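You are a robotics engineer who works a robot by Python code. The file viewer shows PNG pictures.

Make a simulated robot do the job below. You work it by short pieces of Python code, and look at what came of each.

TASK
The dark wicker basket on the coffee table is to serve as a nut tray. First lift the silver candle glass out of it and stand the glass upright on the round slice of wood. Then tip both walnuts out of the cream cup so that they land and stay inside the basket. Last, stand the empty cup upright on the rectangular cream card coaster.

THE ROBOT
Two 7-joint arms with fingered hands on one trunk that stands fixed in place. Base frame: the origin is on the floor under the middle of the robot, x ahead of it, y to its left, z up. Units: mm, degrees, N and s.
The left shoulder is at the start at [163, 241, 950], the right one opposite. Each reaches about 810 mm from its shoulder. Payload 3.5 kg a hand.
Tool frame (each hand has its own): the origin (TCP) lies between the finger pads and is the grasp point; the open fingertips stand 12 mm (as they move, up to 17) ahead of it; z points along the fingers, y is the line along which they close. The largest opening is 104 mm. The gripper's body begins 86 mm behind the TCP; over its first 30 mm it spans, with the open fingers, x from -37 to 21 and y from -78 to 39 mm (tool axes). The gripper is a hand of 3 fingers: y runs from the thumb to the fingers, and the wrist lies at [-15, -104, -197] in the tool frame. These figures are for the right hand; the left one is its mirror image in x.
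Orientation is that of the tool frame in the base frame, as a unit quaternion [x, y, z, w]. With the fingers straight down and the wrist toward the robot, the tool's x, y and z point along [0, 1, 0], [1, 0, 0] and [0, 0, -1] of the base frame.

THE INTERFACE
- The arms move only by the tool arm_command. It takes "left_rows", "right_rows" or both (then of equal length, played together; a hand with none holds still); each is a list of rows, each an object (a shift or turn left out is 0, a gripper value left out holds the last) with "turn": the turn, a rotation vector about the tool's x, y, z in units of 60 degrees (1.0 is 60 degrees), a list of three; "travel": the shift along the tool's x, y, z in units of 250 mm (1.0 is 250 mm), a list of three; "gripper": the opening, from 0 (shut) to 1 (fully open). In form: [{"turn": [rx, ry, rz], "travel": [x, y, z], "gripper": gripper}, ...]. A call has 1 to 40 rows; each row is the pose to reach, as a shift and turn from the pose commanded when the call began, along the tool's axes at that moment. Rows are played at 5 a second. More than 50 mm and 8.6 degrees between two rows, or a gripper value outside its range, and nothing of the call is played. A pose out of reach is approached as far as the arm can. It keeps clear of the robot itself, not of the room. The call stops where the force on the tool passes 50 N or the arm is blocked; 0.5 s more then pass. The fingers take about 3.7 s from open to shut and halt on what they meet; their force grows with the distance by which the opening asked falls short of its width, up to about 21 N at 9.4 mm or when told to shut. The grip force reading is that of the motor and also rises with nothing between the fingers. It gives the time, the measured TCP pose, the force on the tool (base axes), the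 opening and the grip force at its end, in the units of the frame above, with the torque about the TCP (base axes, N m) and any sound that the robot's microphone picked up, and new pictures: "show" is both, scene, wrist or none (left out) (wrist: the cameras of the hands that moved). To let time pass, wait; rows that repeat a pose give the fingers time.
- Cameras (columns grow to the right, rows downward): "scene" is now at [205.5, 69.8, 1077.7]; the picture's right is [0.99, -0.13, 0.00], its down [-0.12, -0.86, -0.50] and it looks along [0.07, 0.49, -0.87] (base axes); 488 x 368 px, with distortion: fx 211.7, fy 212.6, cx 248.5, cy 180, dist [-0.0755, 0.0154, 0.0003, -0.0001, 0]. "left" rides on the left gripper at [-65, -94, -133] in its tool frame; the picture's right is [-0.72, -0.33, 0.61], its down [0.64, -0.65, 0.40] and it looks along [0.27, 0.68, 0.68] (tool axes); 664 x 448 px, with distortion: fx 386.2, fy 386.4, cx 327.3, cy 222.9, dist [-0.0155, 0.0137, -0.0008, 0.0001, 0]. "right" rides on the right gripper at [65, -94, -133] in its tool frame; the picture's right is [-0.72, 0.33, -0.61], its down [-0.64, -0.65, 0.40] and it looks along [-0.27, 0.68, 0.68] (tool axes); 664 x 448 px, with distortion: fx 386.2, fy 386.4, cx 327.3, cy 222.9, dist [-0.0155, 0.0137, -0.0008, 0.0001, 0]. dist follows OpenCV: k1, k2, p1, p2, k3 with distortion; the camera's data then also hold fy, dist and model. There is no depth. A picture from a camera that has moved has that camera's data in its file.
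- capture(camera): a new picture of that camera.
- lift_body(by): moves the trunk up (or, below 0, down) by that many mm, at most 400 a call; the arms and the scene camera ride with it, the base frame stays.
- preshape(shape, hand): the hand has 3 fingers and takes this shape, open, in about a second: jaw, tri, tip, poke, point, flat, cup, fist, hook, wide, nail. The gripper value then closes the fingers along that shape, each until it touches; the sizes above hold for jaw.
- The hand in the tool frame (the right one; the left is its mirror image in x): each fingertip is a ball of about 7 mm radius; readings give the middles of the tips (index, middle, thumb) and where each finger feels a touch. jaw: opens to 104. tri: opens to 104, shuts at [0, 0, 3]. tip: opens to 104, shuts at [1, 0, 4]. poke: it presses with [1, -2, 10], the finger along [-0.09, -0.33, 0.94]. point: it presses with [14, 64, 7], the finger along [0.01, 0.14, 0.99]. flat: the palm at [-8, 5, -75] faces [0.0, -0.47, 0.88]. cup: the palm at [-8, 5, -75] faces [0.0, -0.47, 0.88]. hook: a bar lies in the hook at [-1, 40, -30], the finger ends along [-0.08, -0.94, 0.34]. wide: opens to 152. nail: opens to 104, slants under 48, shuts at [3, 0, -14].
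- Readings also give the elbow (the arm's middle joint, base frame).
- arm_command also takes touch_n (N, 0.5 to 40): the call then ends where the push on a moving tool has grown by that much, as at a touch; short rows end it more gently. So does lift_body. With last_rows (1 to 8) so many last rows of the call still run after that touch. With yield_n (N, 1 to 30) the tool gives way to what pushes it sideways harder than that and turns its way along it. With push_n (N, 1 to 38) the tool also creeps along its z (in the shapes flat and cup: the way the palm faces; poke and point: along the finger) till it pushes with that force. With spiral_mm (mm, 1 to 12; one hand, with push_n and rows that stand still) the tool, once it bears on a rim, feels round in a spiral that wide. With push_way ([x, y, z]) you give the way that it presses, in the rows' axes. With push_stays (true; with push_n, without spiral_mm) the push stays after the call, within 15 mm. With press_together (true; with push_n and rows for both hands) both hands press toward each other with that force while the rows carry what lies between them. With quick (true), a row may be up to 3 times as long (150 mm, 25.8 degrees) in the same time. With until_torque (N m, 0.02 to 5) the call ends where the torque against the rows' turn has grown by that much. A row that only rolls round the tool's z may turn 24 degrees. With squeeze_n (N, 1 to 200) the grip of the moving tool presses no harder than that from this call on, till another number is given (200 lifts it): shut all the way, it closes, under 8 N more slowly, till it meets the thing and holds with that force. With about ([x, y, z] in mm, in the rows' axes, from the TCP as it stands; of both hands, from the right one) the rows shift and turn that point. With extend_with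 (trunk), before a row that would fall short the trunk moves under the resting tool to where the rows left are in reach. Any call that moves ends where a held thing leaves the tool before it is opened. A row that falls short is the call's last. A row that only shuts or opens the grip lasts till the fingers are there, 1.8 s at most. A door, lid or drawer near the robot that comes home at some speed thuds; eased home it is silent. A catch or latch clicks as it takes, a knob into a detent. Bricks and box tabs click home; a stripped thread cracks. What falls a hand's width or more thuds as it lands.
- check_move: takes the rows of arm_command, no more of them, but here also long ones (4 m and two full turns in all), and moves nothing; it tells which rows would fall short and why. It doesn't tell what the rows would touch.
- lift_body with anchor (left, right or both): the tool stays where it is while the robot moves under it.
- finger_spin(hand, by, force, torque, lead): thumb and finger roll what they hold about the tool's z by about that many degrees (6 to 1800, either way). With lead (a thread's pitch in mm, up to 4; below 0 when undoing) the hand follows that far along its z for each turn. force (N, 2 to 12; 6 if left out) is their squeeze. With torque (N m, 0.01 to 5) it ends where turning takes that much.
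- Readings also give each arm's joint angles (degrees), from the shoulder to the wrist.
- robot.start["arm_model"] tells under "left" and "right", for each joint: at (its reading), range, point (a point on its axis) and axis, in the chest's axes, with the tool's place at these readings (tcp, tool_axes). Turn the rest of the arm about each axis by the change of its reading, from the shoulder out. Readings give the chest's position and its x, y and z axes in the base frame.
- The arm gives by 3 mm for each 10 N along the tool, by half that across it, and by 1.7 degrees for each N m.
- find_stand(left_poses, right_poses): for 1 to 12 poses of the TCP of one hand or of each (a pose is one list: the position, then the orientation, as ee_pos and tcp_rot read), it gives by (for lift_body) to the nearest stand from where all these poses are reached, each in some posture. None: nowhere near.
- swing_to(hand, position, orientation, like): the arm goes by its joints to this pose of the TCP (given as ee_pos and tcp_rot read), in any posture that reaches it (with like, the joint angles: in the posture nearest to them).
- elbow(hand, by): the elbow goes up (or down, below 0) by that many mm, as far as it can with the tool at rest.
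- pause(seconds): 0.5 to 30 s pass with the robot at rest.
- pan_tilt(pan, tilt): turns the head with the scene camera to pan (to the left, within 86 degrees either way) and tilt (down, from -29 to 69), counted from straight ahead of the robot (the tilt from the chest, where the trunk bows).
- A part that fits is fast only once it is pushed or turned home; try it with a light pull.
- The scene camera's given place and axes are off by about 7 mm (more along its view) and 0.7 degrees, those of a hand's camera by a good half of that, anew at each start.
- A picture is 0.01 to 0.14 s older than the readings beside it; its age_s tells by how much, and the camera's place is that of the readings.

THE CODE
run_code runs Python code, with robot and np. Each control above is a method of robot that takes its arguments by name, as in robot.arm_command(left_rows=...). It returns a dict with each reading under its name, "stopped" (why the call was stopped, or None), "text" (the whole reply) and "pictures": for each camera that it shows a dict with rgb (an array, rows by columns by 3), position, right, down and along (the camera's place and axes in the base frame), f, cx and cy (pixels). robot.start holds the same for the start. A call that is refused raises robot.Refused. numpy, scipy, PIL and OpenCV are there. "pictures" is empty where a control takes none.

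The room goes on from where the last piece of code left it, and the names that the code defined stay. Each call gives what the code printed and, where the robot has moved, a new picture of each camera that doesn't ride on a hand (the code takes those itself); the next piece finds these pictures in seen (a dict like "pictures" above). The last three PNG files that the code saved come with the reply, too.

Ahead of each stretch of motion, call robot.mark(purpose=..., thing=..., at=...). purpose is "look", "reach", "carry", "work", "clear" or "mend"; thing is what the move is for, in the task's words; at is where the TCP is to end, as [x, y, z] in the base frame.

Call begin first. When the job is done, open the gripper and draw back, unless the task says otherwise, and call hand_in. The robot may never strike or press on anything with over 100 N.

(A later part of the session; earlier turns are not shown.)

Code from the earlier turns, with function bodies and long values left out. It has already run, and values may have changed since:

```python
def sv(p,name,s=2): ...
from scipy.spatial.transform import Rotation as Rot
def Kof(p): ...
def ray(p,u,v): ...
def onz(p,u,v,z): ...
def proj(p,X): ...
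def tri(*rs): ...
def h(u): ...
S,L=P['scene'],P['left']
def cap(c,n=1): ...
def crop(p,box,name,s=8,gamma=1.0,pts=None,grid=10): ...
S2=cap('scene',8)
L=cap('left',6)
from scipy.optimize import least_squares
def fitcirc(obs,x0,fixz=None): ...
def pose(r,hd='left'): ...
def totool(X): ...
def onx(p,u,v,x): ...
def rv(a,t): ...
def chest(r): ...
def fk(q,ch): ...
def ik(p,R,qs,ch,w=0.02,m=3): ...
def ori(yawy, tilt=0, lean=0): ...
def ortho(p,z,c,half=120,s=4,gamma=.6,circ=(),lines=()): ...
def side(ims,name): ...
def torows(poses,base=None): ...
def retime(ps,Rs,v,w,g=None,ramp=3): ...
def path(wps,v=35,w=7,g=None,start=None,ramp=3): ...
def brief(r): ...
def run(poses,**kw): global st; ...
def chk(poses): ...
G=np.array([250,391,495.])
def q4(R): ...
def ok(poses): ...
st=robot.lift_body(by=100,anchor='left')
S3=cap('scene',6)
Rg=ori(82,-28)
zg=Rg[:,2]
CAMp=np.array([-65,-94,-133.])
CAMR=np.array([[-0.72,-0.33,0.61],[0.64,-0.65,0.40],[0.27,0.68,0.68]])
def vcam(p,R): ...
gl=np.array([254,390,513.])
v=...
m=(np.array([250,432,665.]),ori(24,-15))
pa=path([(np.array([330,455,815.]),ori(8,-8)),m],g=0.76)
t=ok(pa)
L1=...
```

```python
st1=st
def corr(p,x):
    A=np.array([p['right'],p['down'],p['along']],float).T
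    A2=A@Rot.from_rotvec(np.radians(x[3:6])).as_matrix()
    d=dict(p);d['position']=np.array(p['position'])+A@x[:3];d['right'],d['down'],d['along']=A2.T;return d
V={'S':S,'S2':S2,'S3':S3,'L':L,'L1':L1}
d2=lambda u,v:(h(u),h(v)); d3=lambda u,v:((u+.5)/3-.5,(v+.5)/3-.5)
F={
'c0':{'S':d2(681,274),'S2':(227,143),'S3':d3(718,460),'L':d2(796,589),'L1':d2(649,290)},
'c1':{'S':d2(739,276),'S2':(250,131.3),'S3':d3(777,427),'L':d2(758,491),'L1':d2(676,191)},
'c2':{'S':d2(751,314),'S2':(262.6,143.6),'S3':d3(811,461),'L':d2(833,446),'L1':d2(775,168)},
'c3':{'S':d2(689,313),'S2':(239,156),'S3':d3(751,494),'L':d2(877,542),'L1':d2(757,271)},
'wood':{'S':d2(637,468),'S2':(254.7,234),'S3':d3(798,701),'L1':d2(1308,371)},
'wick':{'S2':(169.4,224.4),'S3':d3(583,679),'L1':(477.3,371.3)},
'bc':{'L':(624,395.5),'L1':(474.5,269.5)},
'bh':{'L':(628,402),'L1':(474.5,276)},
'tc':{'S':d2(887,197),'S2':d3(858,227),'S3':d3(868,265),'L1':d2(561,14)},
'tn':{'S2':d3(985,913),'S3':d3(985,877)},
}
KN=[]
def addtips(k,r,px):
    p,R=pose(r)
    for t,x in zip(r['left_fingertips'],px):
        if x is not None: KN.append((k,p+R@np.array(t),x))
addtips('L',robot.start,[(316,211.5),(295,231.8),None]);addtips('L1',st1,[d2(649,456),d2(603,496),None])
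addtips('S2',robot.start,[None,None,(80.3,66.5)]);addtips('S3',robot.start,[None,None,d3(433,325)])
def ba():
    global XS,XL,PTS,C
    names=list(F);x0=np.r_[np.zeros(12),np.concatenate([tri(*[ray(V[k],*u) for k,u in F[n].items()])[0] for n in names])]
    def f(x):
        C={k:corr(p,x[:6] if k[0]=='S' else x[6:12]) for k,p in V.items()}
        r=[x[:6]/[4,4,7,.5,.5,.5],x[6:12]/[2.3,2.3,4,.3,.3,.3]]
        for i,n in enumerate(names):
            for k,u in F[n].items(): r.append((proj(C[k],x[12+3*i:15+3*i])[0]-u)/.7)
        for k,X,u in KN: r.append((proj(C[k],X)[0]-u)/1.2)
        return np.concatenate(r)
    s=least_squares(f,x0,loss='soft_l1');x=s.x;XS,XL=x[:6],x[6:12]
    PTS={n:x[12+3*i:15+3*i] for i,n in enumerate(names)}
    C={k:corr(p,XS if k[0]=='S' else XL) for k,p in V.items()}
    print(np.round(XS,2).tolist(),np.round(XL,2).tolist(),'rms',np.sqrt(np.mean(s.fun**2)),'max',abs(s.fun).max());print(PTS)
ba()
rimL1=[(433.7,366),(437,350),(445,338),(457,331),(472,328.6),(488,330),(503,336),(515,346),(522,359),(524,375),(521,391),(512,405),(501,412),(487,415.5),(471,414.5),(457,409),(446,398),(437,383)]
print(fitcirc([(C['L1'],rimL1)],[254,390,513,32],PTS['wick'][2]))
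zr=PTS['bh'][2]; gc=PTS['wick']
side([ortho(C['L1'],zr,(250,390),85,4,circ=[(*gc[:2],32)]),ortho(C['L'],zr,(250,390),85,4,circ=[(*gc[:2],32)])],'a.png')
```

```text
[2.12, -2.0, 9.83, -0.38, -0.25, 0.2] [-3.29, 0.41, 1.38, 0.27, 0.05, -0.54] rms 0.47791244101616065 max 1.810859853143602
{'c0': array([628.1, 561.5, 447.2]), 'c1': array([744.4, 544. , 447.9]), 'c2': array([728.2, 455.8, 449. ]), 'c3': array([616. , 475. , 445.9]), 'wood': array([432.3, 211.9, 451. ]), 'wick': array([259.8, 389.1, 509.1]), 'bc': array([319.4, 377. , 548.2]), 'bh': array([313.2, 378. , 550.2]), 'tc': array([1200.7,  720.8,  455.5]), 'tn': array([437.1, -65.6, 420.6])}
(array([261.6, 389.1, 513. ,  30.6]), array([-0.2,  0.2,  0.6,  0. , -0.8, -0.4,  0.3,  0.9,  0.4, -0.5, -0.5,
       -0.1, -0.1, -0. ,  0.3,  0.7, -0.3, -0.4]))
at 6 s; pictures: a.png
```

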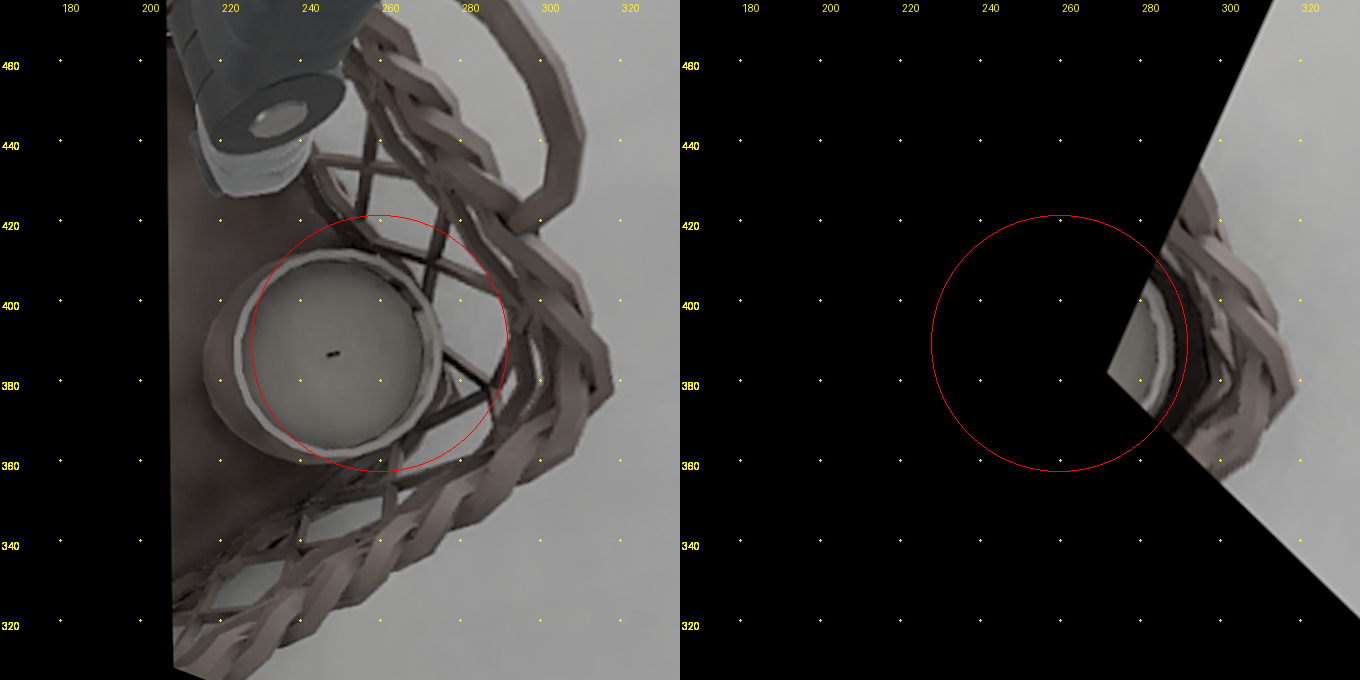

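```python
Rg=ori(86,-22); zg=Rg[:,2]; G=np.array([256,389.5,493.])
pre=(G-zg*85,Rg)
pa=path([pre],g=0.72)
full=pa+path([(G,Rg)],start=pre)+path([(G+[-14,2,8],Rg),(G+[-16,2,125],Rg)],start=(G,Rg))
t=ok(full);print(len(pa),t)
if t.startswith('every'):
    run(pa); CH=chest(st); st2=st
    L2=cap('left',6); crop(L2,(0,0,664,448),'a.png',2,0.7,grid=50); crop(L2,(300,198,580,448),'b.png',5,0.6)
```

```text
11 left hand would fall short: row 8 (row 8: the arm would meet the robot's body; short by 10.0 mm and 6.0 degrees; another posture of the arm reaches the last pose; with extend_with the robot looks for a place from which the rows are in reach)
at 6 s; pictures: scene
```

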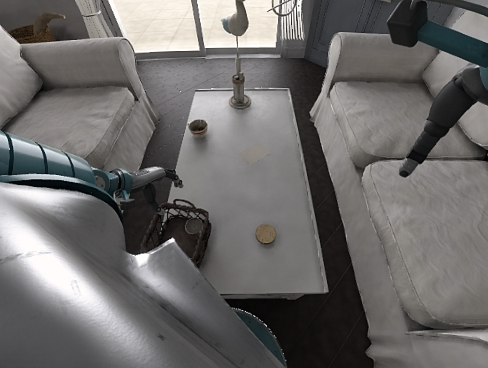

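```python
cands=[path([(np.array([240,428,610.]),ori(62,-19)),pre],g=0.72,w=6),path([pre],g=0.72,w=5),path([(np.array([236,425,595.]),ori(74,-20)),pre],g=0.72,w=5,v=22)]
for pa in cands:
    full=pa+path([(G,Rg)],start=pre)+path([(G+[-14,2,8],Rg),(G+[-16,2,125],Rg)],start=(G,Rg))
    t=ok(full);print(len(pa),t)
    if t.startswith('every'):
        run(pa); CH=chest(st); st2=st
        L2=cap('left',6); crop(L2,(0,0,664,448),'a.png',2,0.7,grid=50); crop(L2,(300,198,580,448),'b.png',5,0.6)
        break
```

```text
13 left hand would fall short: row 11 (row 11: the arm would meet the robot's body; short by 14.0 mm and 5.0 degrees; another posture of the arm reaches the last pose; with extend_with the robot looks for a place from which the rows are in reach)
15 left hand would fall short: row 11 (row 11: the arm would meet the robot's body; short by 3.0 mm and 2.0 degrees; another posture of the arm reaches the last pose; with extend_with the robot looks for a place from which the rows are in reach)
15 left hand would fall short: row 13 (row 13: the arm would meet the robot's body; short by 7.0 mm and 2.0 degrees; another posture of the arm reaches the last pose; with extend_with the robot looks for a place from which the rows are in reach)
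at 6 s; pictures: scene
```

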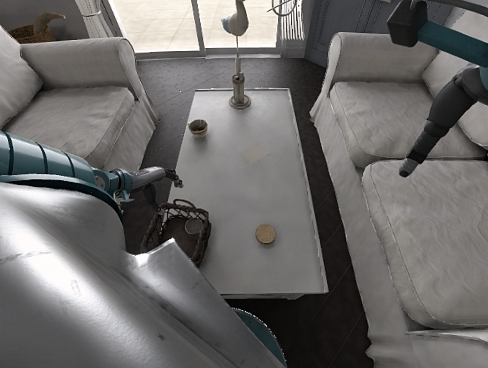

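```python
best=None
for w in (4.6,4.2,3.8,5.5):
    pa=path([pre],g=0.72,w=w); t=ok(pa); print(w,len(pa),t[:130])
    if t.startswith('every'): best=pa;break
pa=best or path([pre],g=0.72,w=5)
run(pa); CH=chest(st); st2=st
L2=cap('left',6); crop(L2,(0,0,664,448),'a.png',2,0.7,grid=50); crop(L2,(300,198,580,448),'b.png',5,0.6)
```

```text
4.6 16 every row is in reach
stopped None t 9.8
left_ee_pos: [230.9, 402.2, 595.4]
left_tcp_rot: [0.167, 0.97, -0.024, 0.177]
left_contact_force: [0.3, 0.6, 0.7]
left_ft_torque: [-0.01, 0.03, 0.01]
left_grip_width: 75.8
left_finger_force: 0.1
left_fingertips: [[-5.9, 43.9, 3.3], [10.7, 45.0, 4.3], [0.0, -45.5, 2.9]]
left_joint angles: [-40.3, -9.0, 25.7, 131.1, -5.0, -38.2, 64.0]
left_elbow: [-114.1, 204.9, 864.3]
left hand out of reach, approached as far as the arm can: row 12 (row 12: the arm would meet the robot's body; short by 4.0 mm and 2.0 degrees)
left joints allow a turn about the tool's z of: [280.0, 0.0]
trunk travel left (down, up): [-153.0, 601.0]
chest position: [97.8, -0.3, 1057.5]
chest axes: [[0.9616, 0.0, -0.2745], [0.0, 1.0, 0.0], [0.2745, 0.0, 0.9616]]
at 10 s; pictures: scene, a.png, b.png
```

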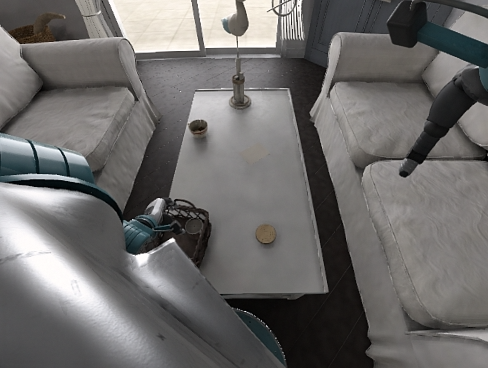

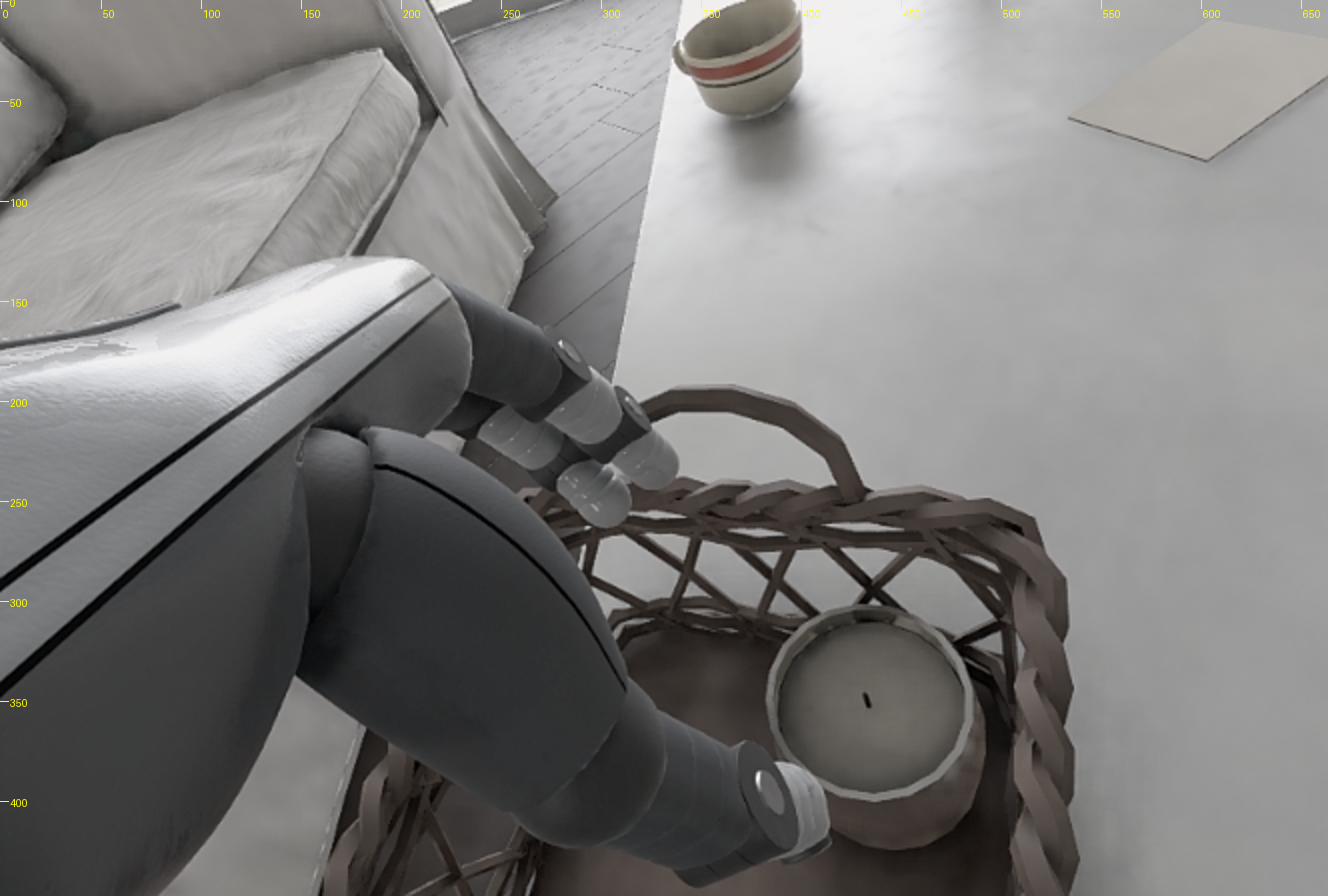

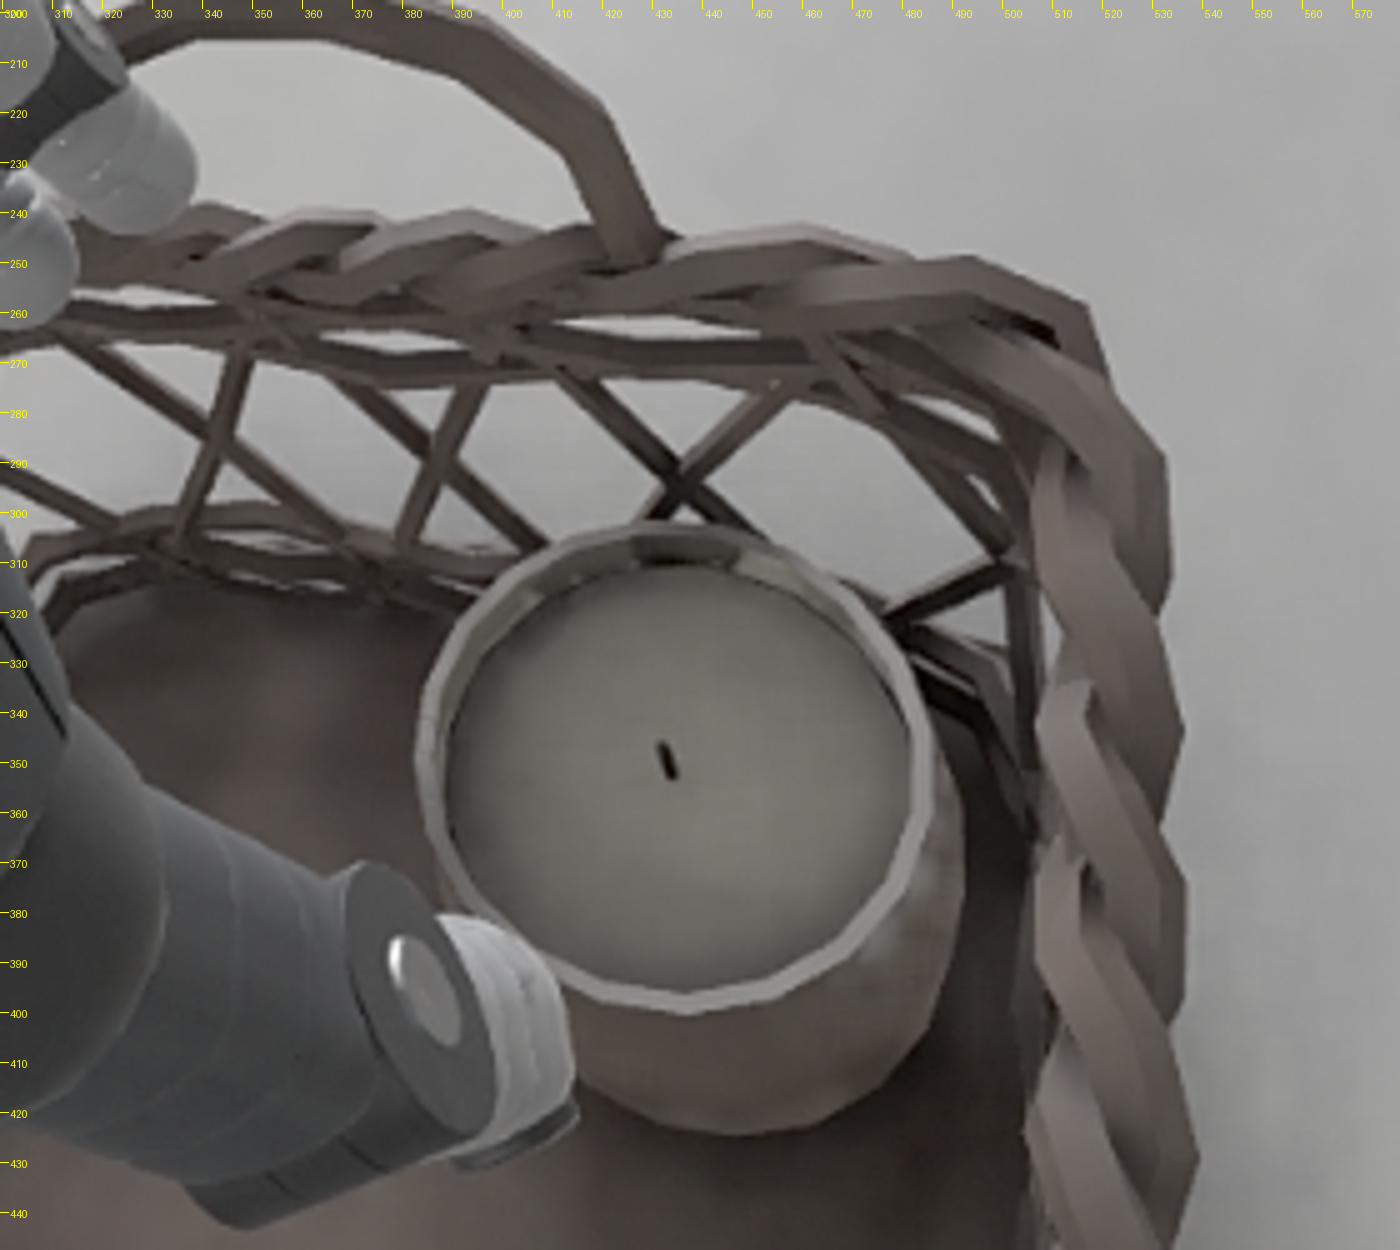

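```python
V['L2']=L2
F['wick']['L2']=(433,349.5);F['c0']['L2']=d2(1068,118);F['c3']['L2']=d2(1208,160);F['c1']['L2']=d2(1214,20)
F['bc']['L2']=(517,258.5);F['bh']['L2']=(508.5,263.5);F.pop('tn',None)
F['x1']={'L1':(435,335),'L2':(435.5,294.5)};F['x2']={'L1':(401.5,362),'L2':(387,289.5)};F['x3']={'L1':(480.5,309.5),'L2':(500.5,310.5)}
F['br']={'L1':(501,279),'L2':(532.5,289)}
addtips('L2',st2,[(326,231.3),(302.3,250.5),None])
ba()
rimL2=[(382.5,349),(386,331),(396,316),(413,305),(432,301.5),(451,304),(468,314),(481,329),(486.5,347),(484,367),(473,385),(456,397),(437,400.5),(419,397),(388,368)]
print(fitcirc([(C['L1'],rimL1),(C['L2'],rimL2)],[254,390,513,32]))
gx=fitcirc([(C['L1'],rimL1),(C['L2'],rimL2)],[254,390,513,32])[0]
def ring(c,z,r,n=60): a=np.linspace(0,2*np.pi,n,endpoint=False);return np.stack([c[0]+r*np.cos(a),c[1]+r*np.sin(a),np.full(n,z)],1)
sil=[('L2',[(492,360),(492.5,375),(490,390),(485,403),(475,415),(460,423),(445,424.5),(430,421),(416,414)]),('L1',[(529.5,383),(528,400),(521,415),(510,426),(495,430.5),(480,428),(465,422),(452,412),(442,397)])]
for z in range(505,445,-5):
    print(z,round(min(np.linalg.norm(onz(C[k],u,v,z)[:2]-gx[:2]) for k,pts in sil for u,v in pts),1),end='; ')
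side([ortho(C['L2'],548,(245,400),90,4,circ=[(*gx[:2],32)]),ortho(C['L1'],548,(245,400),90,4,circ=[(*gx[:2],32)])],'a.png')
crop(L2,(325,0,415,70),'b.png',10,0.8)
```

```text
[3.12, -1.18, 9.3, -0.27, -0.26, 0.13] [-2.58, -0.59, 1.03, 0.18, -0.1, -0.73] rms 0.64121234299578 max 2.422837496445047
{'c0': array([629.7, 562.9, 446.2]), 'c1': array([747. , 545. , 446.9]), 'c2': array([730.2, 457.1, 448.4]), 'c3': array([617.2, 475.7, 446. ]), 'wood': array([433.8, 212. , 451.4]), 'wick': array([260.8, 388.5, 508.2]), 'bc': array([320.6, 376.3, 547.8]), 'bh': array([314.6, 377.2, 549.3]), 'tc': array([1208.7,  727.1,  453. ]), 'x1': array([294.1, 417.5, 495.6]), 'x2': array([274.7, 446.5, 495.1]), 'x3': array([311.9, 379.4, 495.3]), 'br': array([311.3, 360.7, 545.3])}
(array([261. , 388.3, 512.9,  30.1]), array([ 0.1,  0.5,  1. ,  0.5, -0.4, -0.1,  0.6,  1.1,  0.6, -0.4, -0.5,
       -0.1, -0.2, -0.1,  0.3,  0.7, -0.2, -0.2,  0.2,  0.1, -0.1, -0.4,
       -0.7, -0.3, -0.6, -0.3, -0.3, -0.5, -0.3,  0.2,  0.3,  0. , -0.6]))
505 31.7; 500 31.8; 495 32.0; 490 32.3; 485 32.6; 480 32.3; 475 32.0; 470 31.4; 465 30.7; 460 30.1; 455 29.4; 450 28.7;
at 10 s; pictures: a.png, b.png
```

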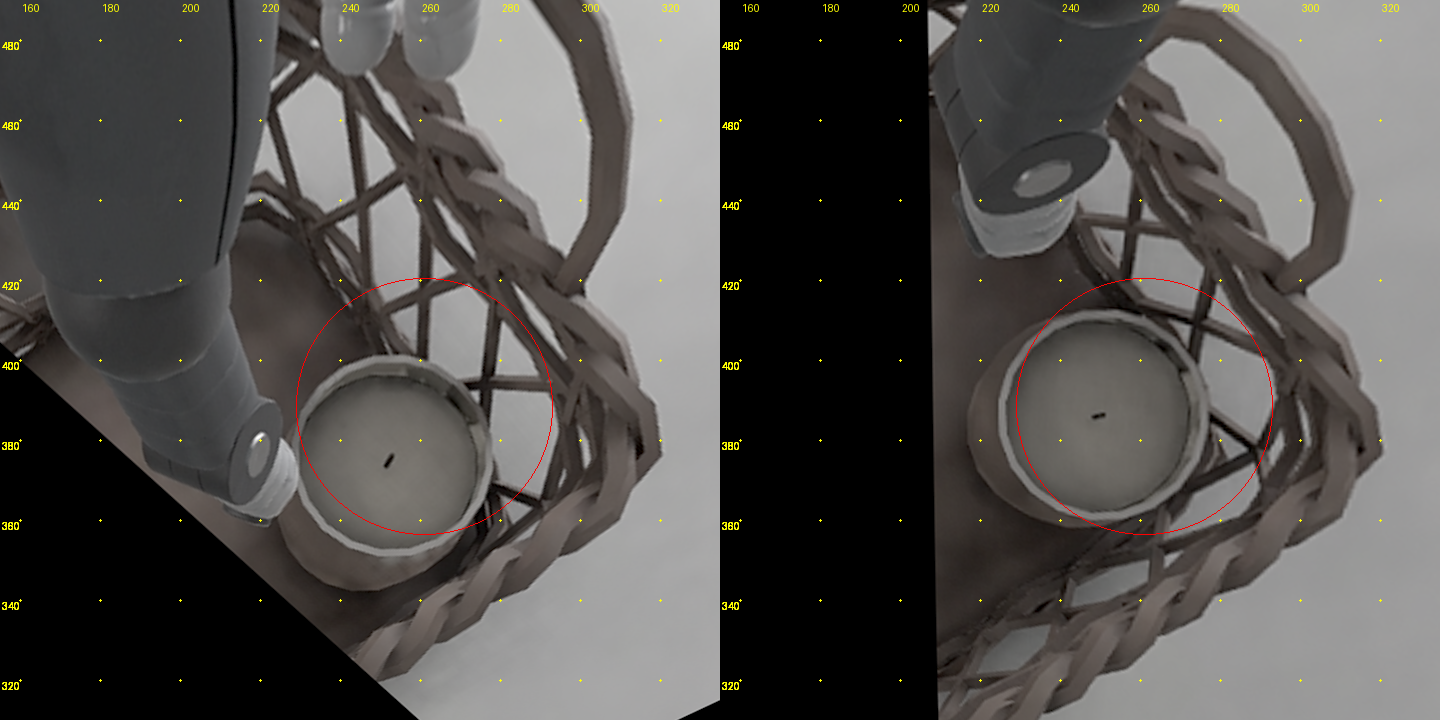

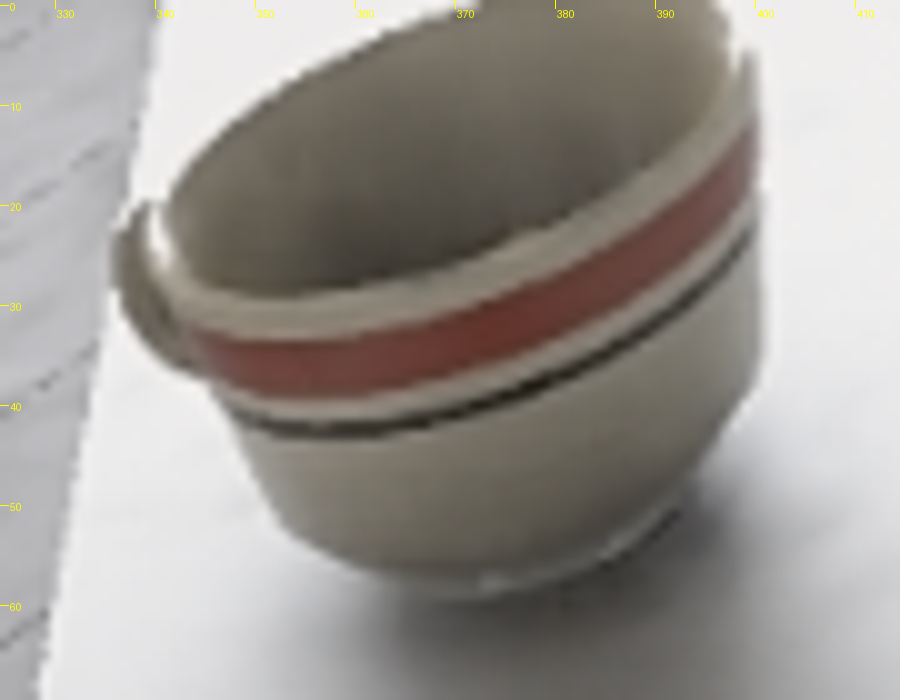

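```python
Rg=ori(83,-22); zg=Rg[:,2]; G=np.array([257.5,389,492.])
robot.mark(purpose="reach",thing="silver candle glass",at=G.tolist())
pre=(G-zg*70,Rg); near=(G-zg*32,Rg)
def plan():
    pa=path([pre,near],g=0.72,w=4,v=20)
    return pa,pa+path([(G,Rg)],start=near)+path([(G+[-12,2,8],Rg),(G+[-16,2,125],Rg)],start=(G,Rg))
pa,full=plan();print(ok(full))
st=robot.elbow(hand='left',by=35);brief(st)
pa,full=plan();print(len(pa),ok(full))
```

```text
every row is in reach
stopped None t 10.9
left_ee_pos: [230.9, 402.4, 595.4]
left_tcp_rot: [0.167, 0.97, -0.024, 0.177]
left_contact_force: [0.5, -0.4, 0.9]
left_ft_torque: [-0.02, 0.02, 0.0]
left_grip_width: 75.8
left_finger_force: 0.1
left_fingertips: [[-5.9, 43.9, 3.3], [10.7, 45.0, 4.3], [0.0, -45.5, 2.9]]
left_joint angles: [-47.5, 10.9, 14.2, 131.2, -22.4, -43.8, 97.8]
left_elbow: [-132.4, 305.4, 896.8]
trunk travel left (down, up): [-153.0, 601.0]
chest position: [98.1, -0.1, 1057.3]
chest axes: [[0.9615, 0.0, -0.2749], [0.0, 1.0, -0.0002], [0.2749, 0.0002, 0.9615]]
8 every row is in reach
at 11 s; pictures: scene
```

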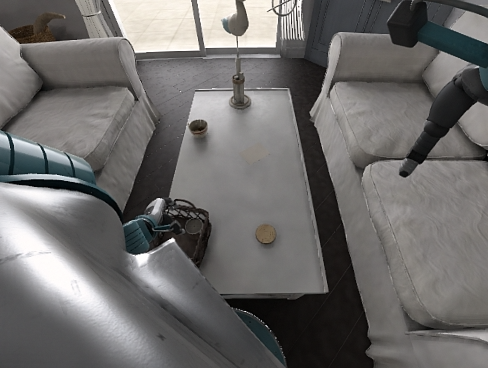

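```python
Rg=ori(81,-22); zg=Rg[:,2]; G=np.array([255.5,389.4,492.])
pre=(G-zg*70,Rg); near=(G-zg*34+[-3,0,0],Rg)
run(path([pre,near],g=0.69,w=4,v=20)); st3=st
L3=cap('left',6); crop(L3,(0,0,664,448),'a.png',2,0.7,grid=50); crop(corr(L3,XL),(250,170,530,448),'b.png',4,0.6,pts=ring(gx,gx[2],gx[3]))
```

```text
stopped None t 12.7
left_ee_pos: [239.5, 390.5, 523.4]
left_tcp_rot: [0.08, 0.979, -0.013, 0.188]
left_contact_force: [-0.4, -0.4, 0.3]
left_ft_torque: [-0.02, 0.03, 0.01]
left_grip_width: 72.9
left_finger_force: 0.0
left_fingertips: [[-6.2, 42.8, 2.8], [10.7, 43.4, 4.7], [-0.3, -44.1, 2.7]]
left_joint angles: [-36.7, 12.7, 3.1, 115.5, -37.5, -49.0, 119.9]
left_elbow: [-98.4, 309.5, 850.7]
left joints allow a turn about the tool's z of: [160.0, -70.0]
trunk travel left (down, up): [-153.0, 601.0]
chest position: [97.9, -0.3, 1057.7]
chest axes: [[0.9616, 0.0, -0.2743], [0.0, 1.0, 0.0], [0.2743, 0.0, 0.9616]]
at 13 s; pictures: scene, a.png, b.png
```

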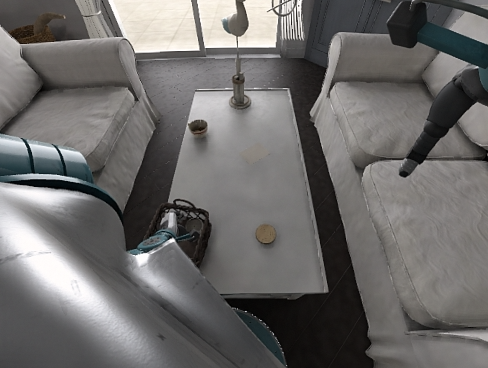

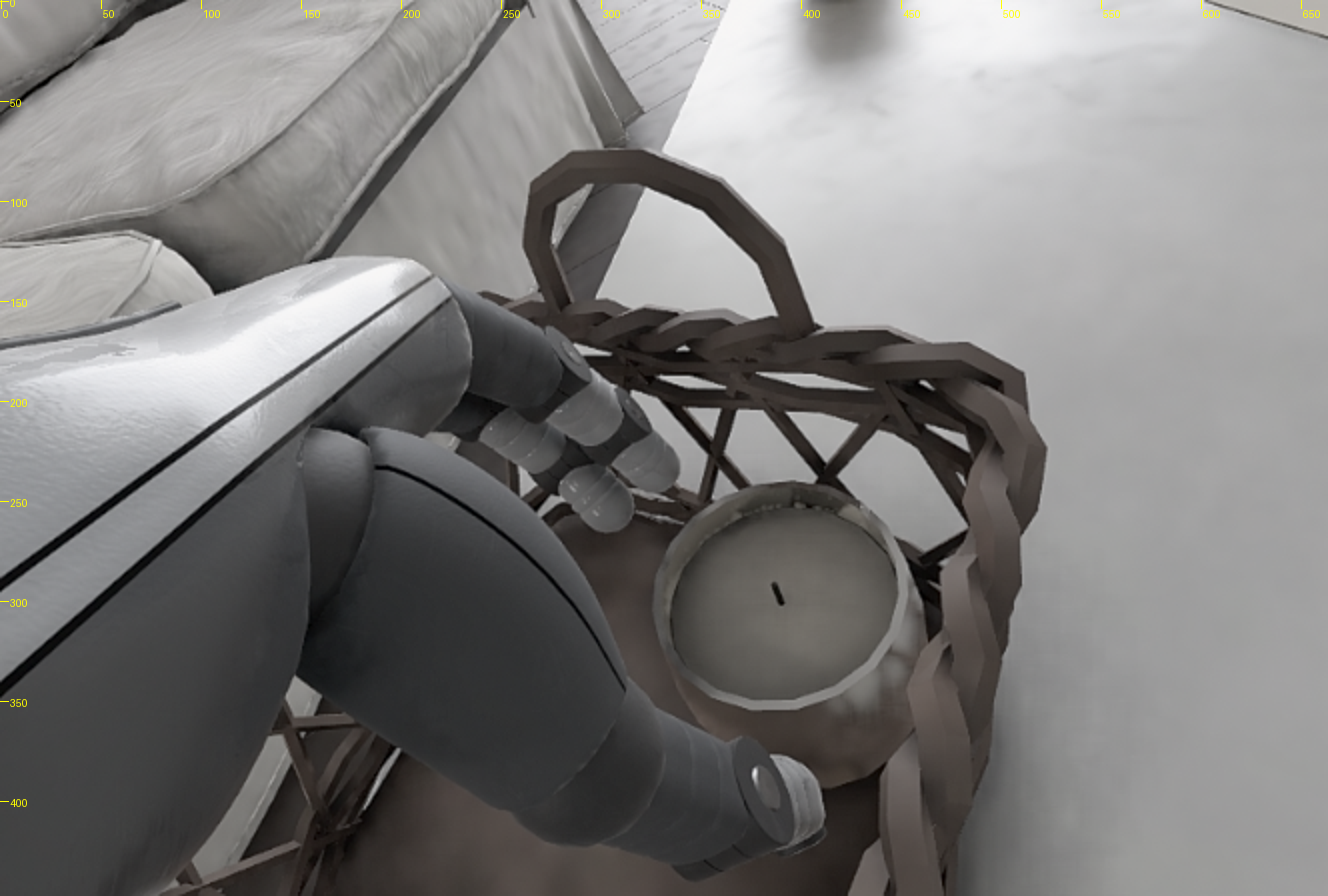

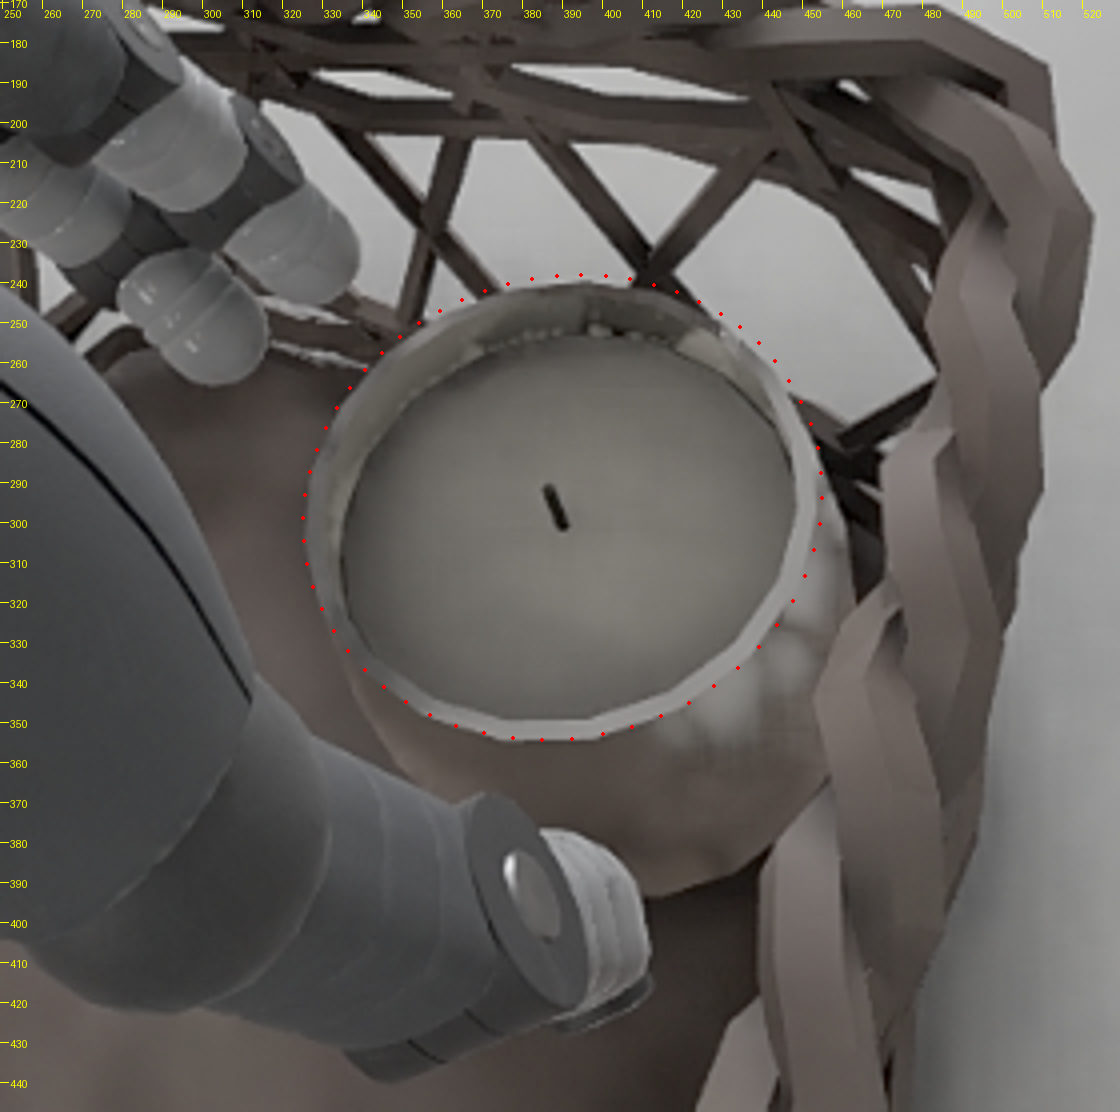

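```python
G=np.array([256.5,389.4,492.])
run(path([(G,Rg)],v=6,ramp=2),touch_n=4)
L4=cap('left',3); crop(L4,(0,0,664,448),'a.png',2,0.7,grid=50)
if st['stopped'] is None:
    p,R=pose(st)
    st=robot.arm_command(left_rows=[{'gripper':0.0}],squeeze_n=12);brief(st)
    L5=cap('left',3); crop(corr(L5,XL),(0,0,664,448),'b.png',2,0.7,grid=50,pts=np.r_[ring(gx,gx[2],gx[3]),[PTS['bc'],PTS['br']]])
```

```text
stopped None t 14.8
left_ee_pos: [257.3, 390.5, 492.5]
left_tcp_rot: [0.077, 0.978, -0.015, 0.191]
left_contact_force: [-1.2, 0.8, 0.2]
left_ft_torque: [-0.04, 0.01, -0.02]
left_grip_width: 72.9
left_finger_force: 0.1
left_fingertips: [[-6.2, 42.8, 2.8], [10.7, 43.4, 4.7], [-0.3, -44.1, 2.7]]
left_joint angles: [-30.5, 11.3, 2.4, 107.3, -39.1, -46.4, 120.8]
left_elbow: [-75.5, 297.1, 832.1]
left joints allow a turn about the tool's z of: [170.0, -70.0]
trunk travel left (down, up): [-153.0, 601.0]
chest position: [97.8, -0.3, 1057.7]
chest axes: [[0.9617, 0.0, -0.2743], [0.0, 1.0, 0.0], [0.2743, 0.0, 0.9617]]
stopped None t 16.1
left_ee_pos: [257.3, 390.4, 492.2]
left_tcp_rot: [0.078, 0.978, -0.016, 0.191]
left_contact_force: [-0.3, 0.8, 0.0]
left_mean force: [0.11, 0.11, -0.04]
left_ft_torque: [-0.03, 0.0, 0.02]
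left_grip_width: 57.3
left_finger_force: 12.0
left_fingertips: [[-6.4, 34.1, 3.6], [10.7, 32.9, 3.6], [0.4, -37.8, 2.8]]
left_touch: [[-5.3, 28.9, 4.3], [9.9, 27.1, 5.6], [-0.1, -33.2, 2.3]]
left_joint angles: [-30.4, 11.3, 2.4, 107.3, -39.1, -46.4, 120.8]
left_elbow: [-75.5, 297.1, 832.1]
left joints allow a turn about the tool's z of: [170.0, -70.0]
trunk travel left (down, up): [-153.0, 601.0]
chest position: [97.9, -0.3, 1057.7]
chest axes: [[0.9616, 0.0, -0.2743], [0.0, 1.0, 0.0], [0.2743, 0.0, 0.9616]]
at 16 s; pictures: scene, a.png, b.png
```

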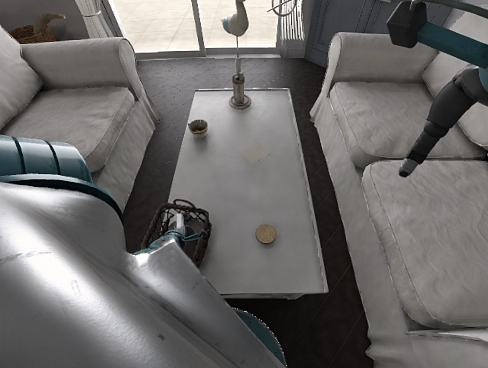

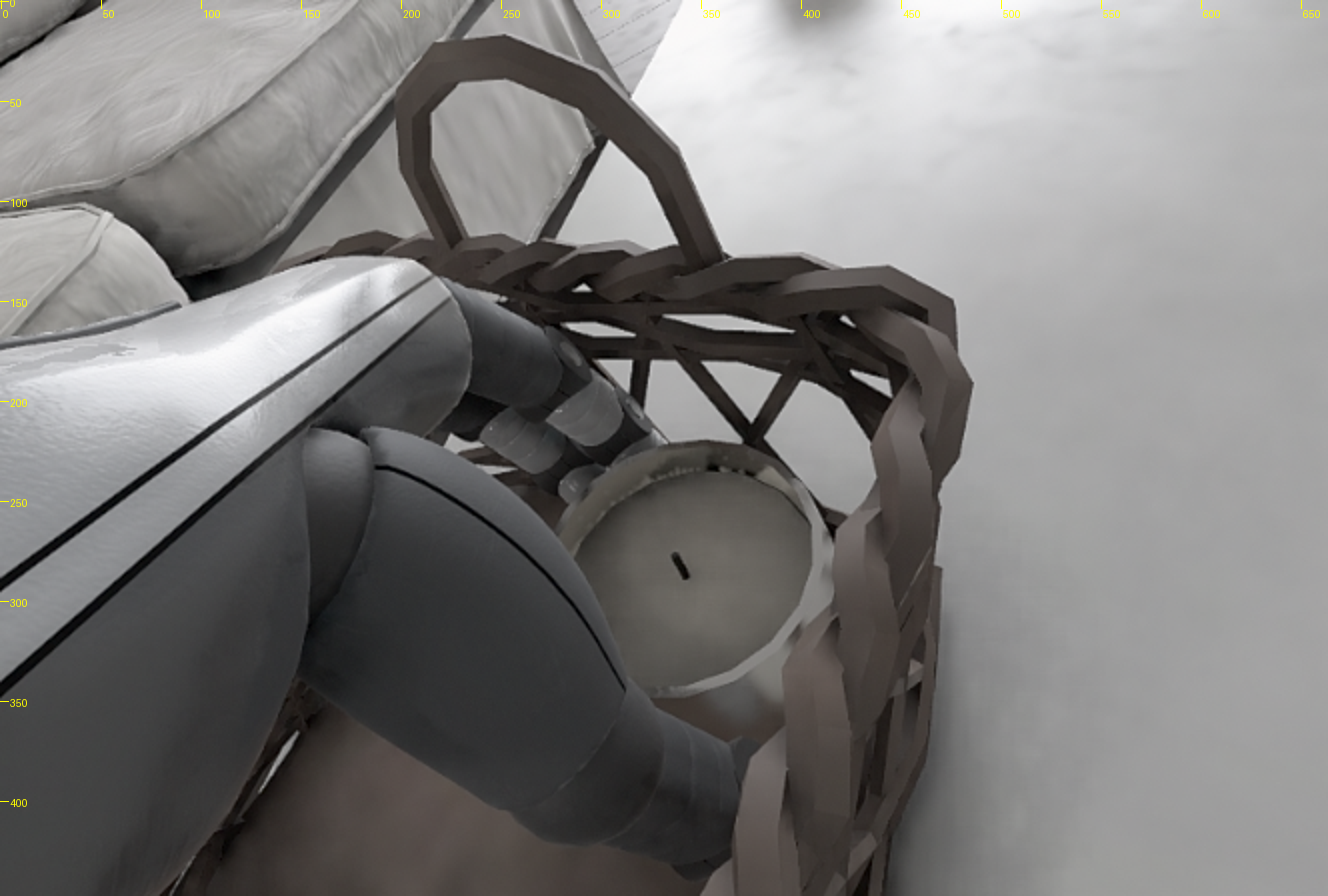

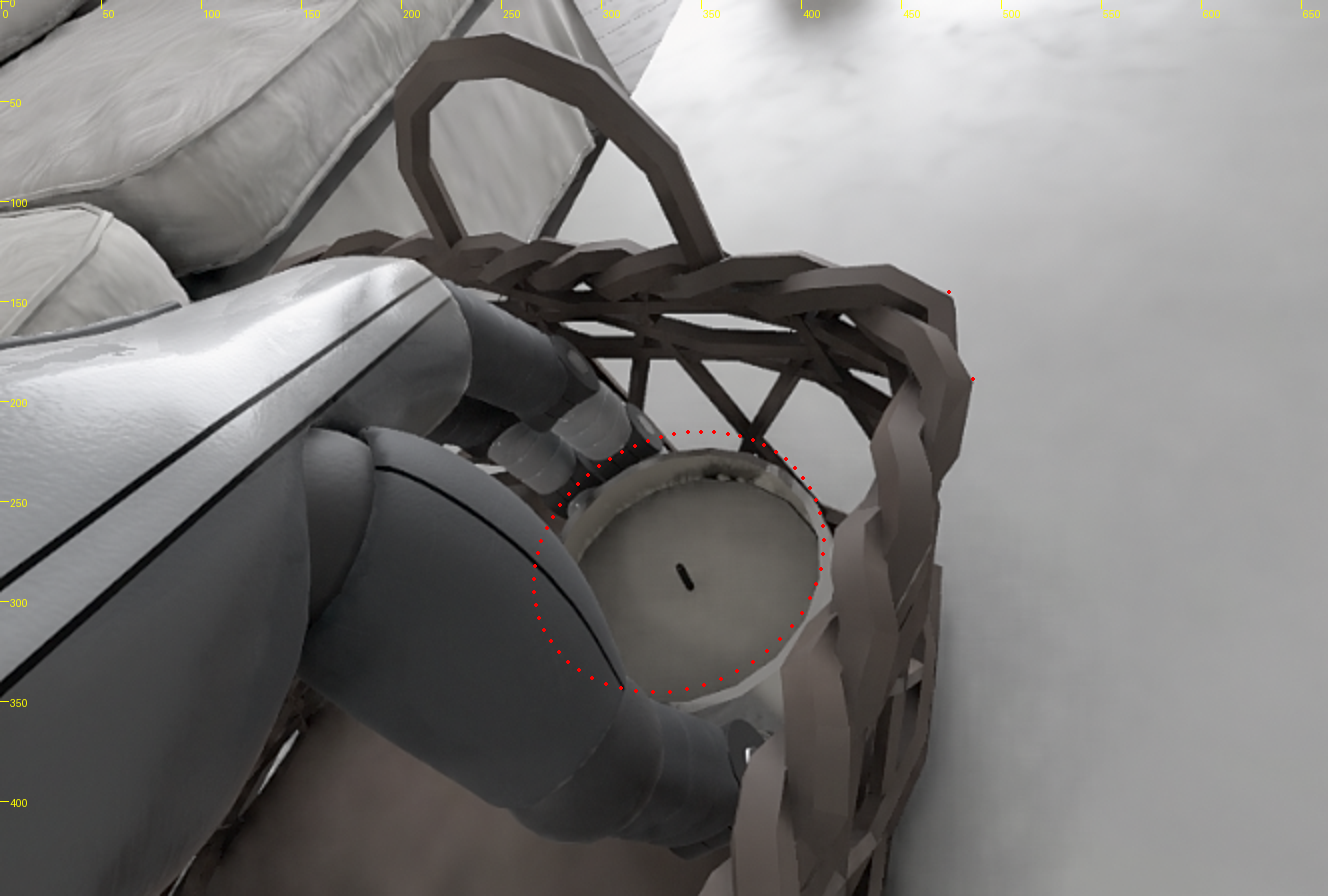

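```python
pG,RGr=pose(st); stG=st
print(onz(corr(L4,XL),*d2(680,566),507),onz(corr(L5,XL),*d2(685,577),507))
wk=onz(corr(L5,XL),*d2(685,577),507); wk_t=RGr.T@(wk-pG); print(wk_t)
Wd=PTS['wood'].copy()
for dy in (-25,-40,-55):
    Rp=rv([0,0,1],dy)@RGr
    Pp=np.r_[Wd[:2],507]-Rp@wk_t
    pa=path([(pG+[-10,2,9],RGr),(pG+[-18,3,50],RGr),(pG+[-12,0,118],RGr)],v=14,ramp=3)[:-2]
    pa=path([(pG+[-10,2,9],RGr),(pG+[-18,3,50],RGr),(pG+[-16,2,116],RGr),(pG+[15,-25,138],rv([0,0,1],dy*.2)@RGr),(Pp+[-55,55,130],rv([0,0,1],dy*.85)@RGr),(Pp+[-8,8,85],Rp),(Pp+[0,0,48],Rp)],v=18,w=4,ramp=4)
    t=ok(pa);print(dy,len(pa),t,Pp)
    if t.startswith('every') and dy<=-40:
        robot.mark(purpose="carry",thing="silver candle glass",at=Pp.tolist())
        run(pa); st6=st
        L6=cap('left',6); crop(corr(L6,XL),(0,0,664,448),'a.png',2,0.7,grid=50,pts=ring(Wd,455,38))
        break
```

```text
[260.6 387.6 507. ] [260.1 384.4 507. ]
[ -9.   -5.5 -12.3]
-25 28 every row is in reach [433.8 218.7 492.2]
-40 28 every row is in reach [435.5 218.4 492.2]
stopped None t 22.1
left_ee_pos: [436.1, 217.0, 540.7]
left_tcp_rot: [0.403, 0.895, -0.081, 0.175]
left_contact_force: [-0.2, 0.0, -1.9]
left_ft_torque: [0.0, -0.01, -0.02]
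left_grip_width: 54.2
left_finger_force: 11.8
left_fingertips: [[-6.4, 34.1, 3.6], [10.7, 31.8, 4.5], [0.4, -37.8, 2.8]]
left_touch: [[-7.0, 29.0, 3.3], [8.8, 27.2, 5.7], [0.3, -32.8, 3.2]]
left_joint angles: [-2.2, 20.5, -22.7, 109.4, -22.3, -55.4, 88.4]
left_elbow: [54.8, 338.6, 772.1]
left joints allow a turn about the tool's z of: [340.0, -50.0]
trunk travel left (down, up): [-153.0, 601.0]
chest position: [98.2, -0.3, 1057.2]
chest axes: [[0.9614, 0.0, -0.2751], [0.0, 1.0, 0.0], [0.2751, 0.0, 0.9614]]
at 22 s; pictures: scene, a.png
```

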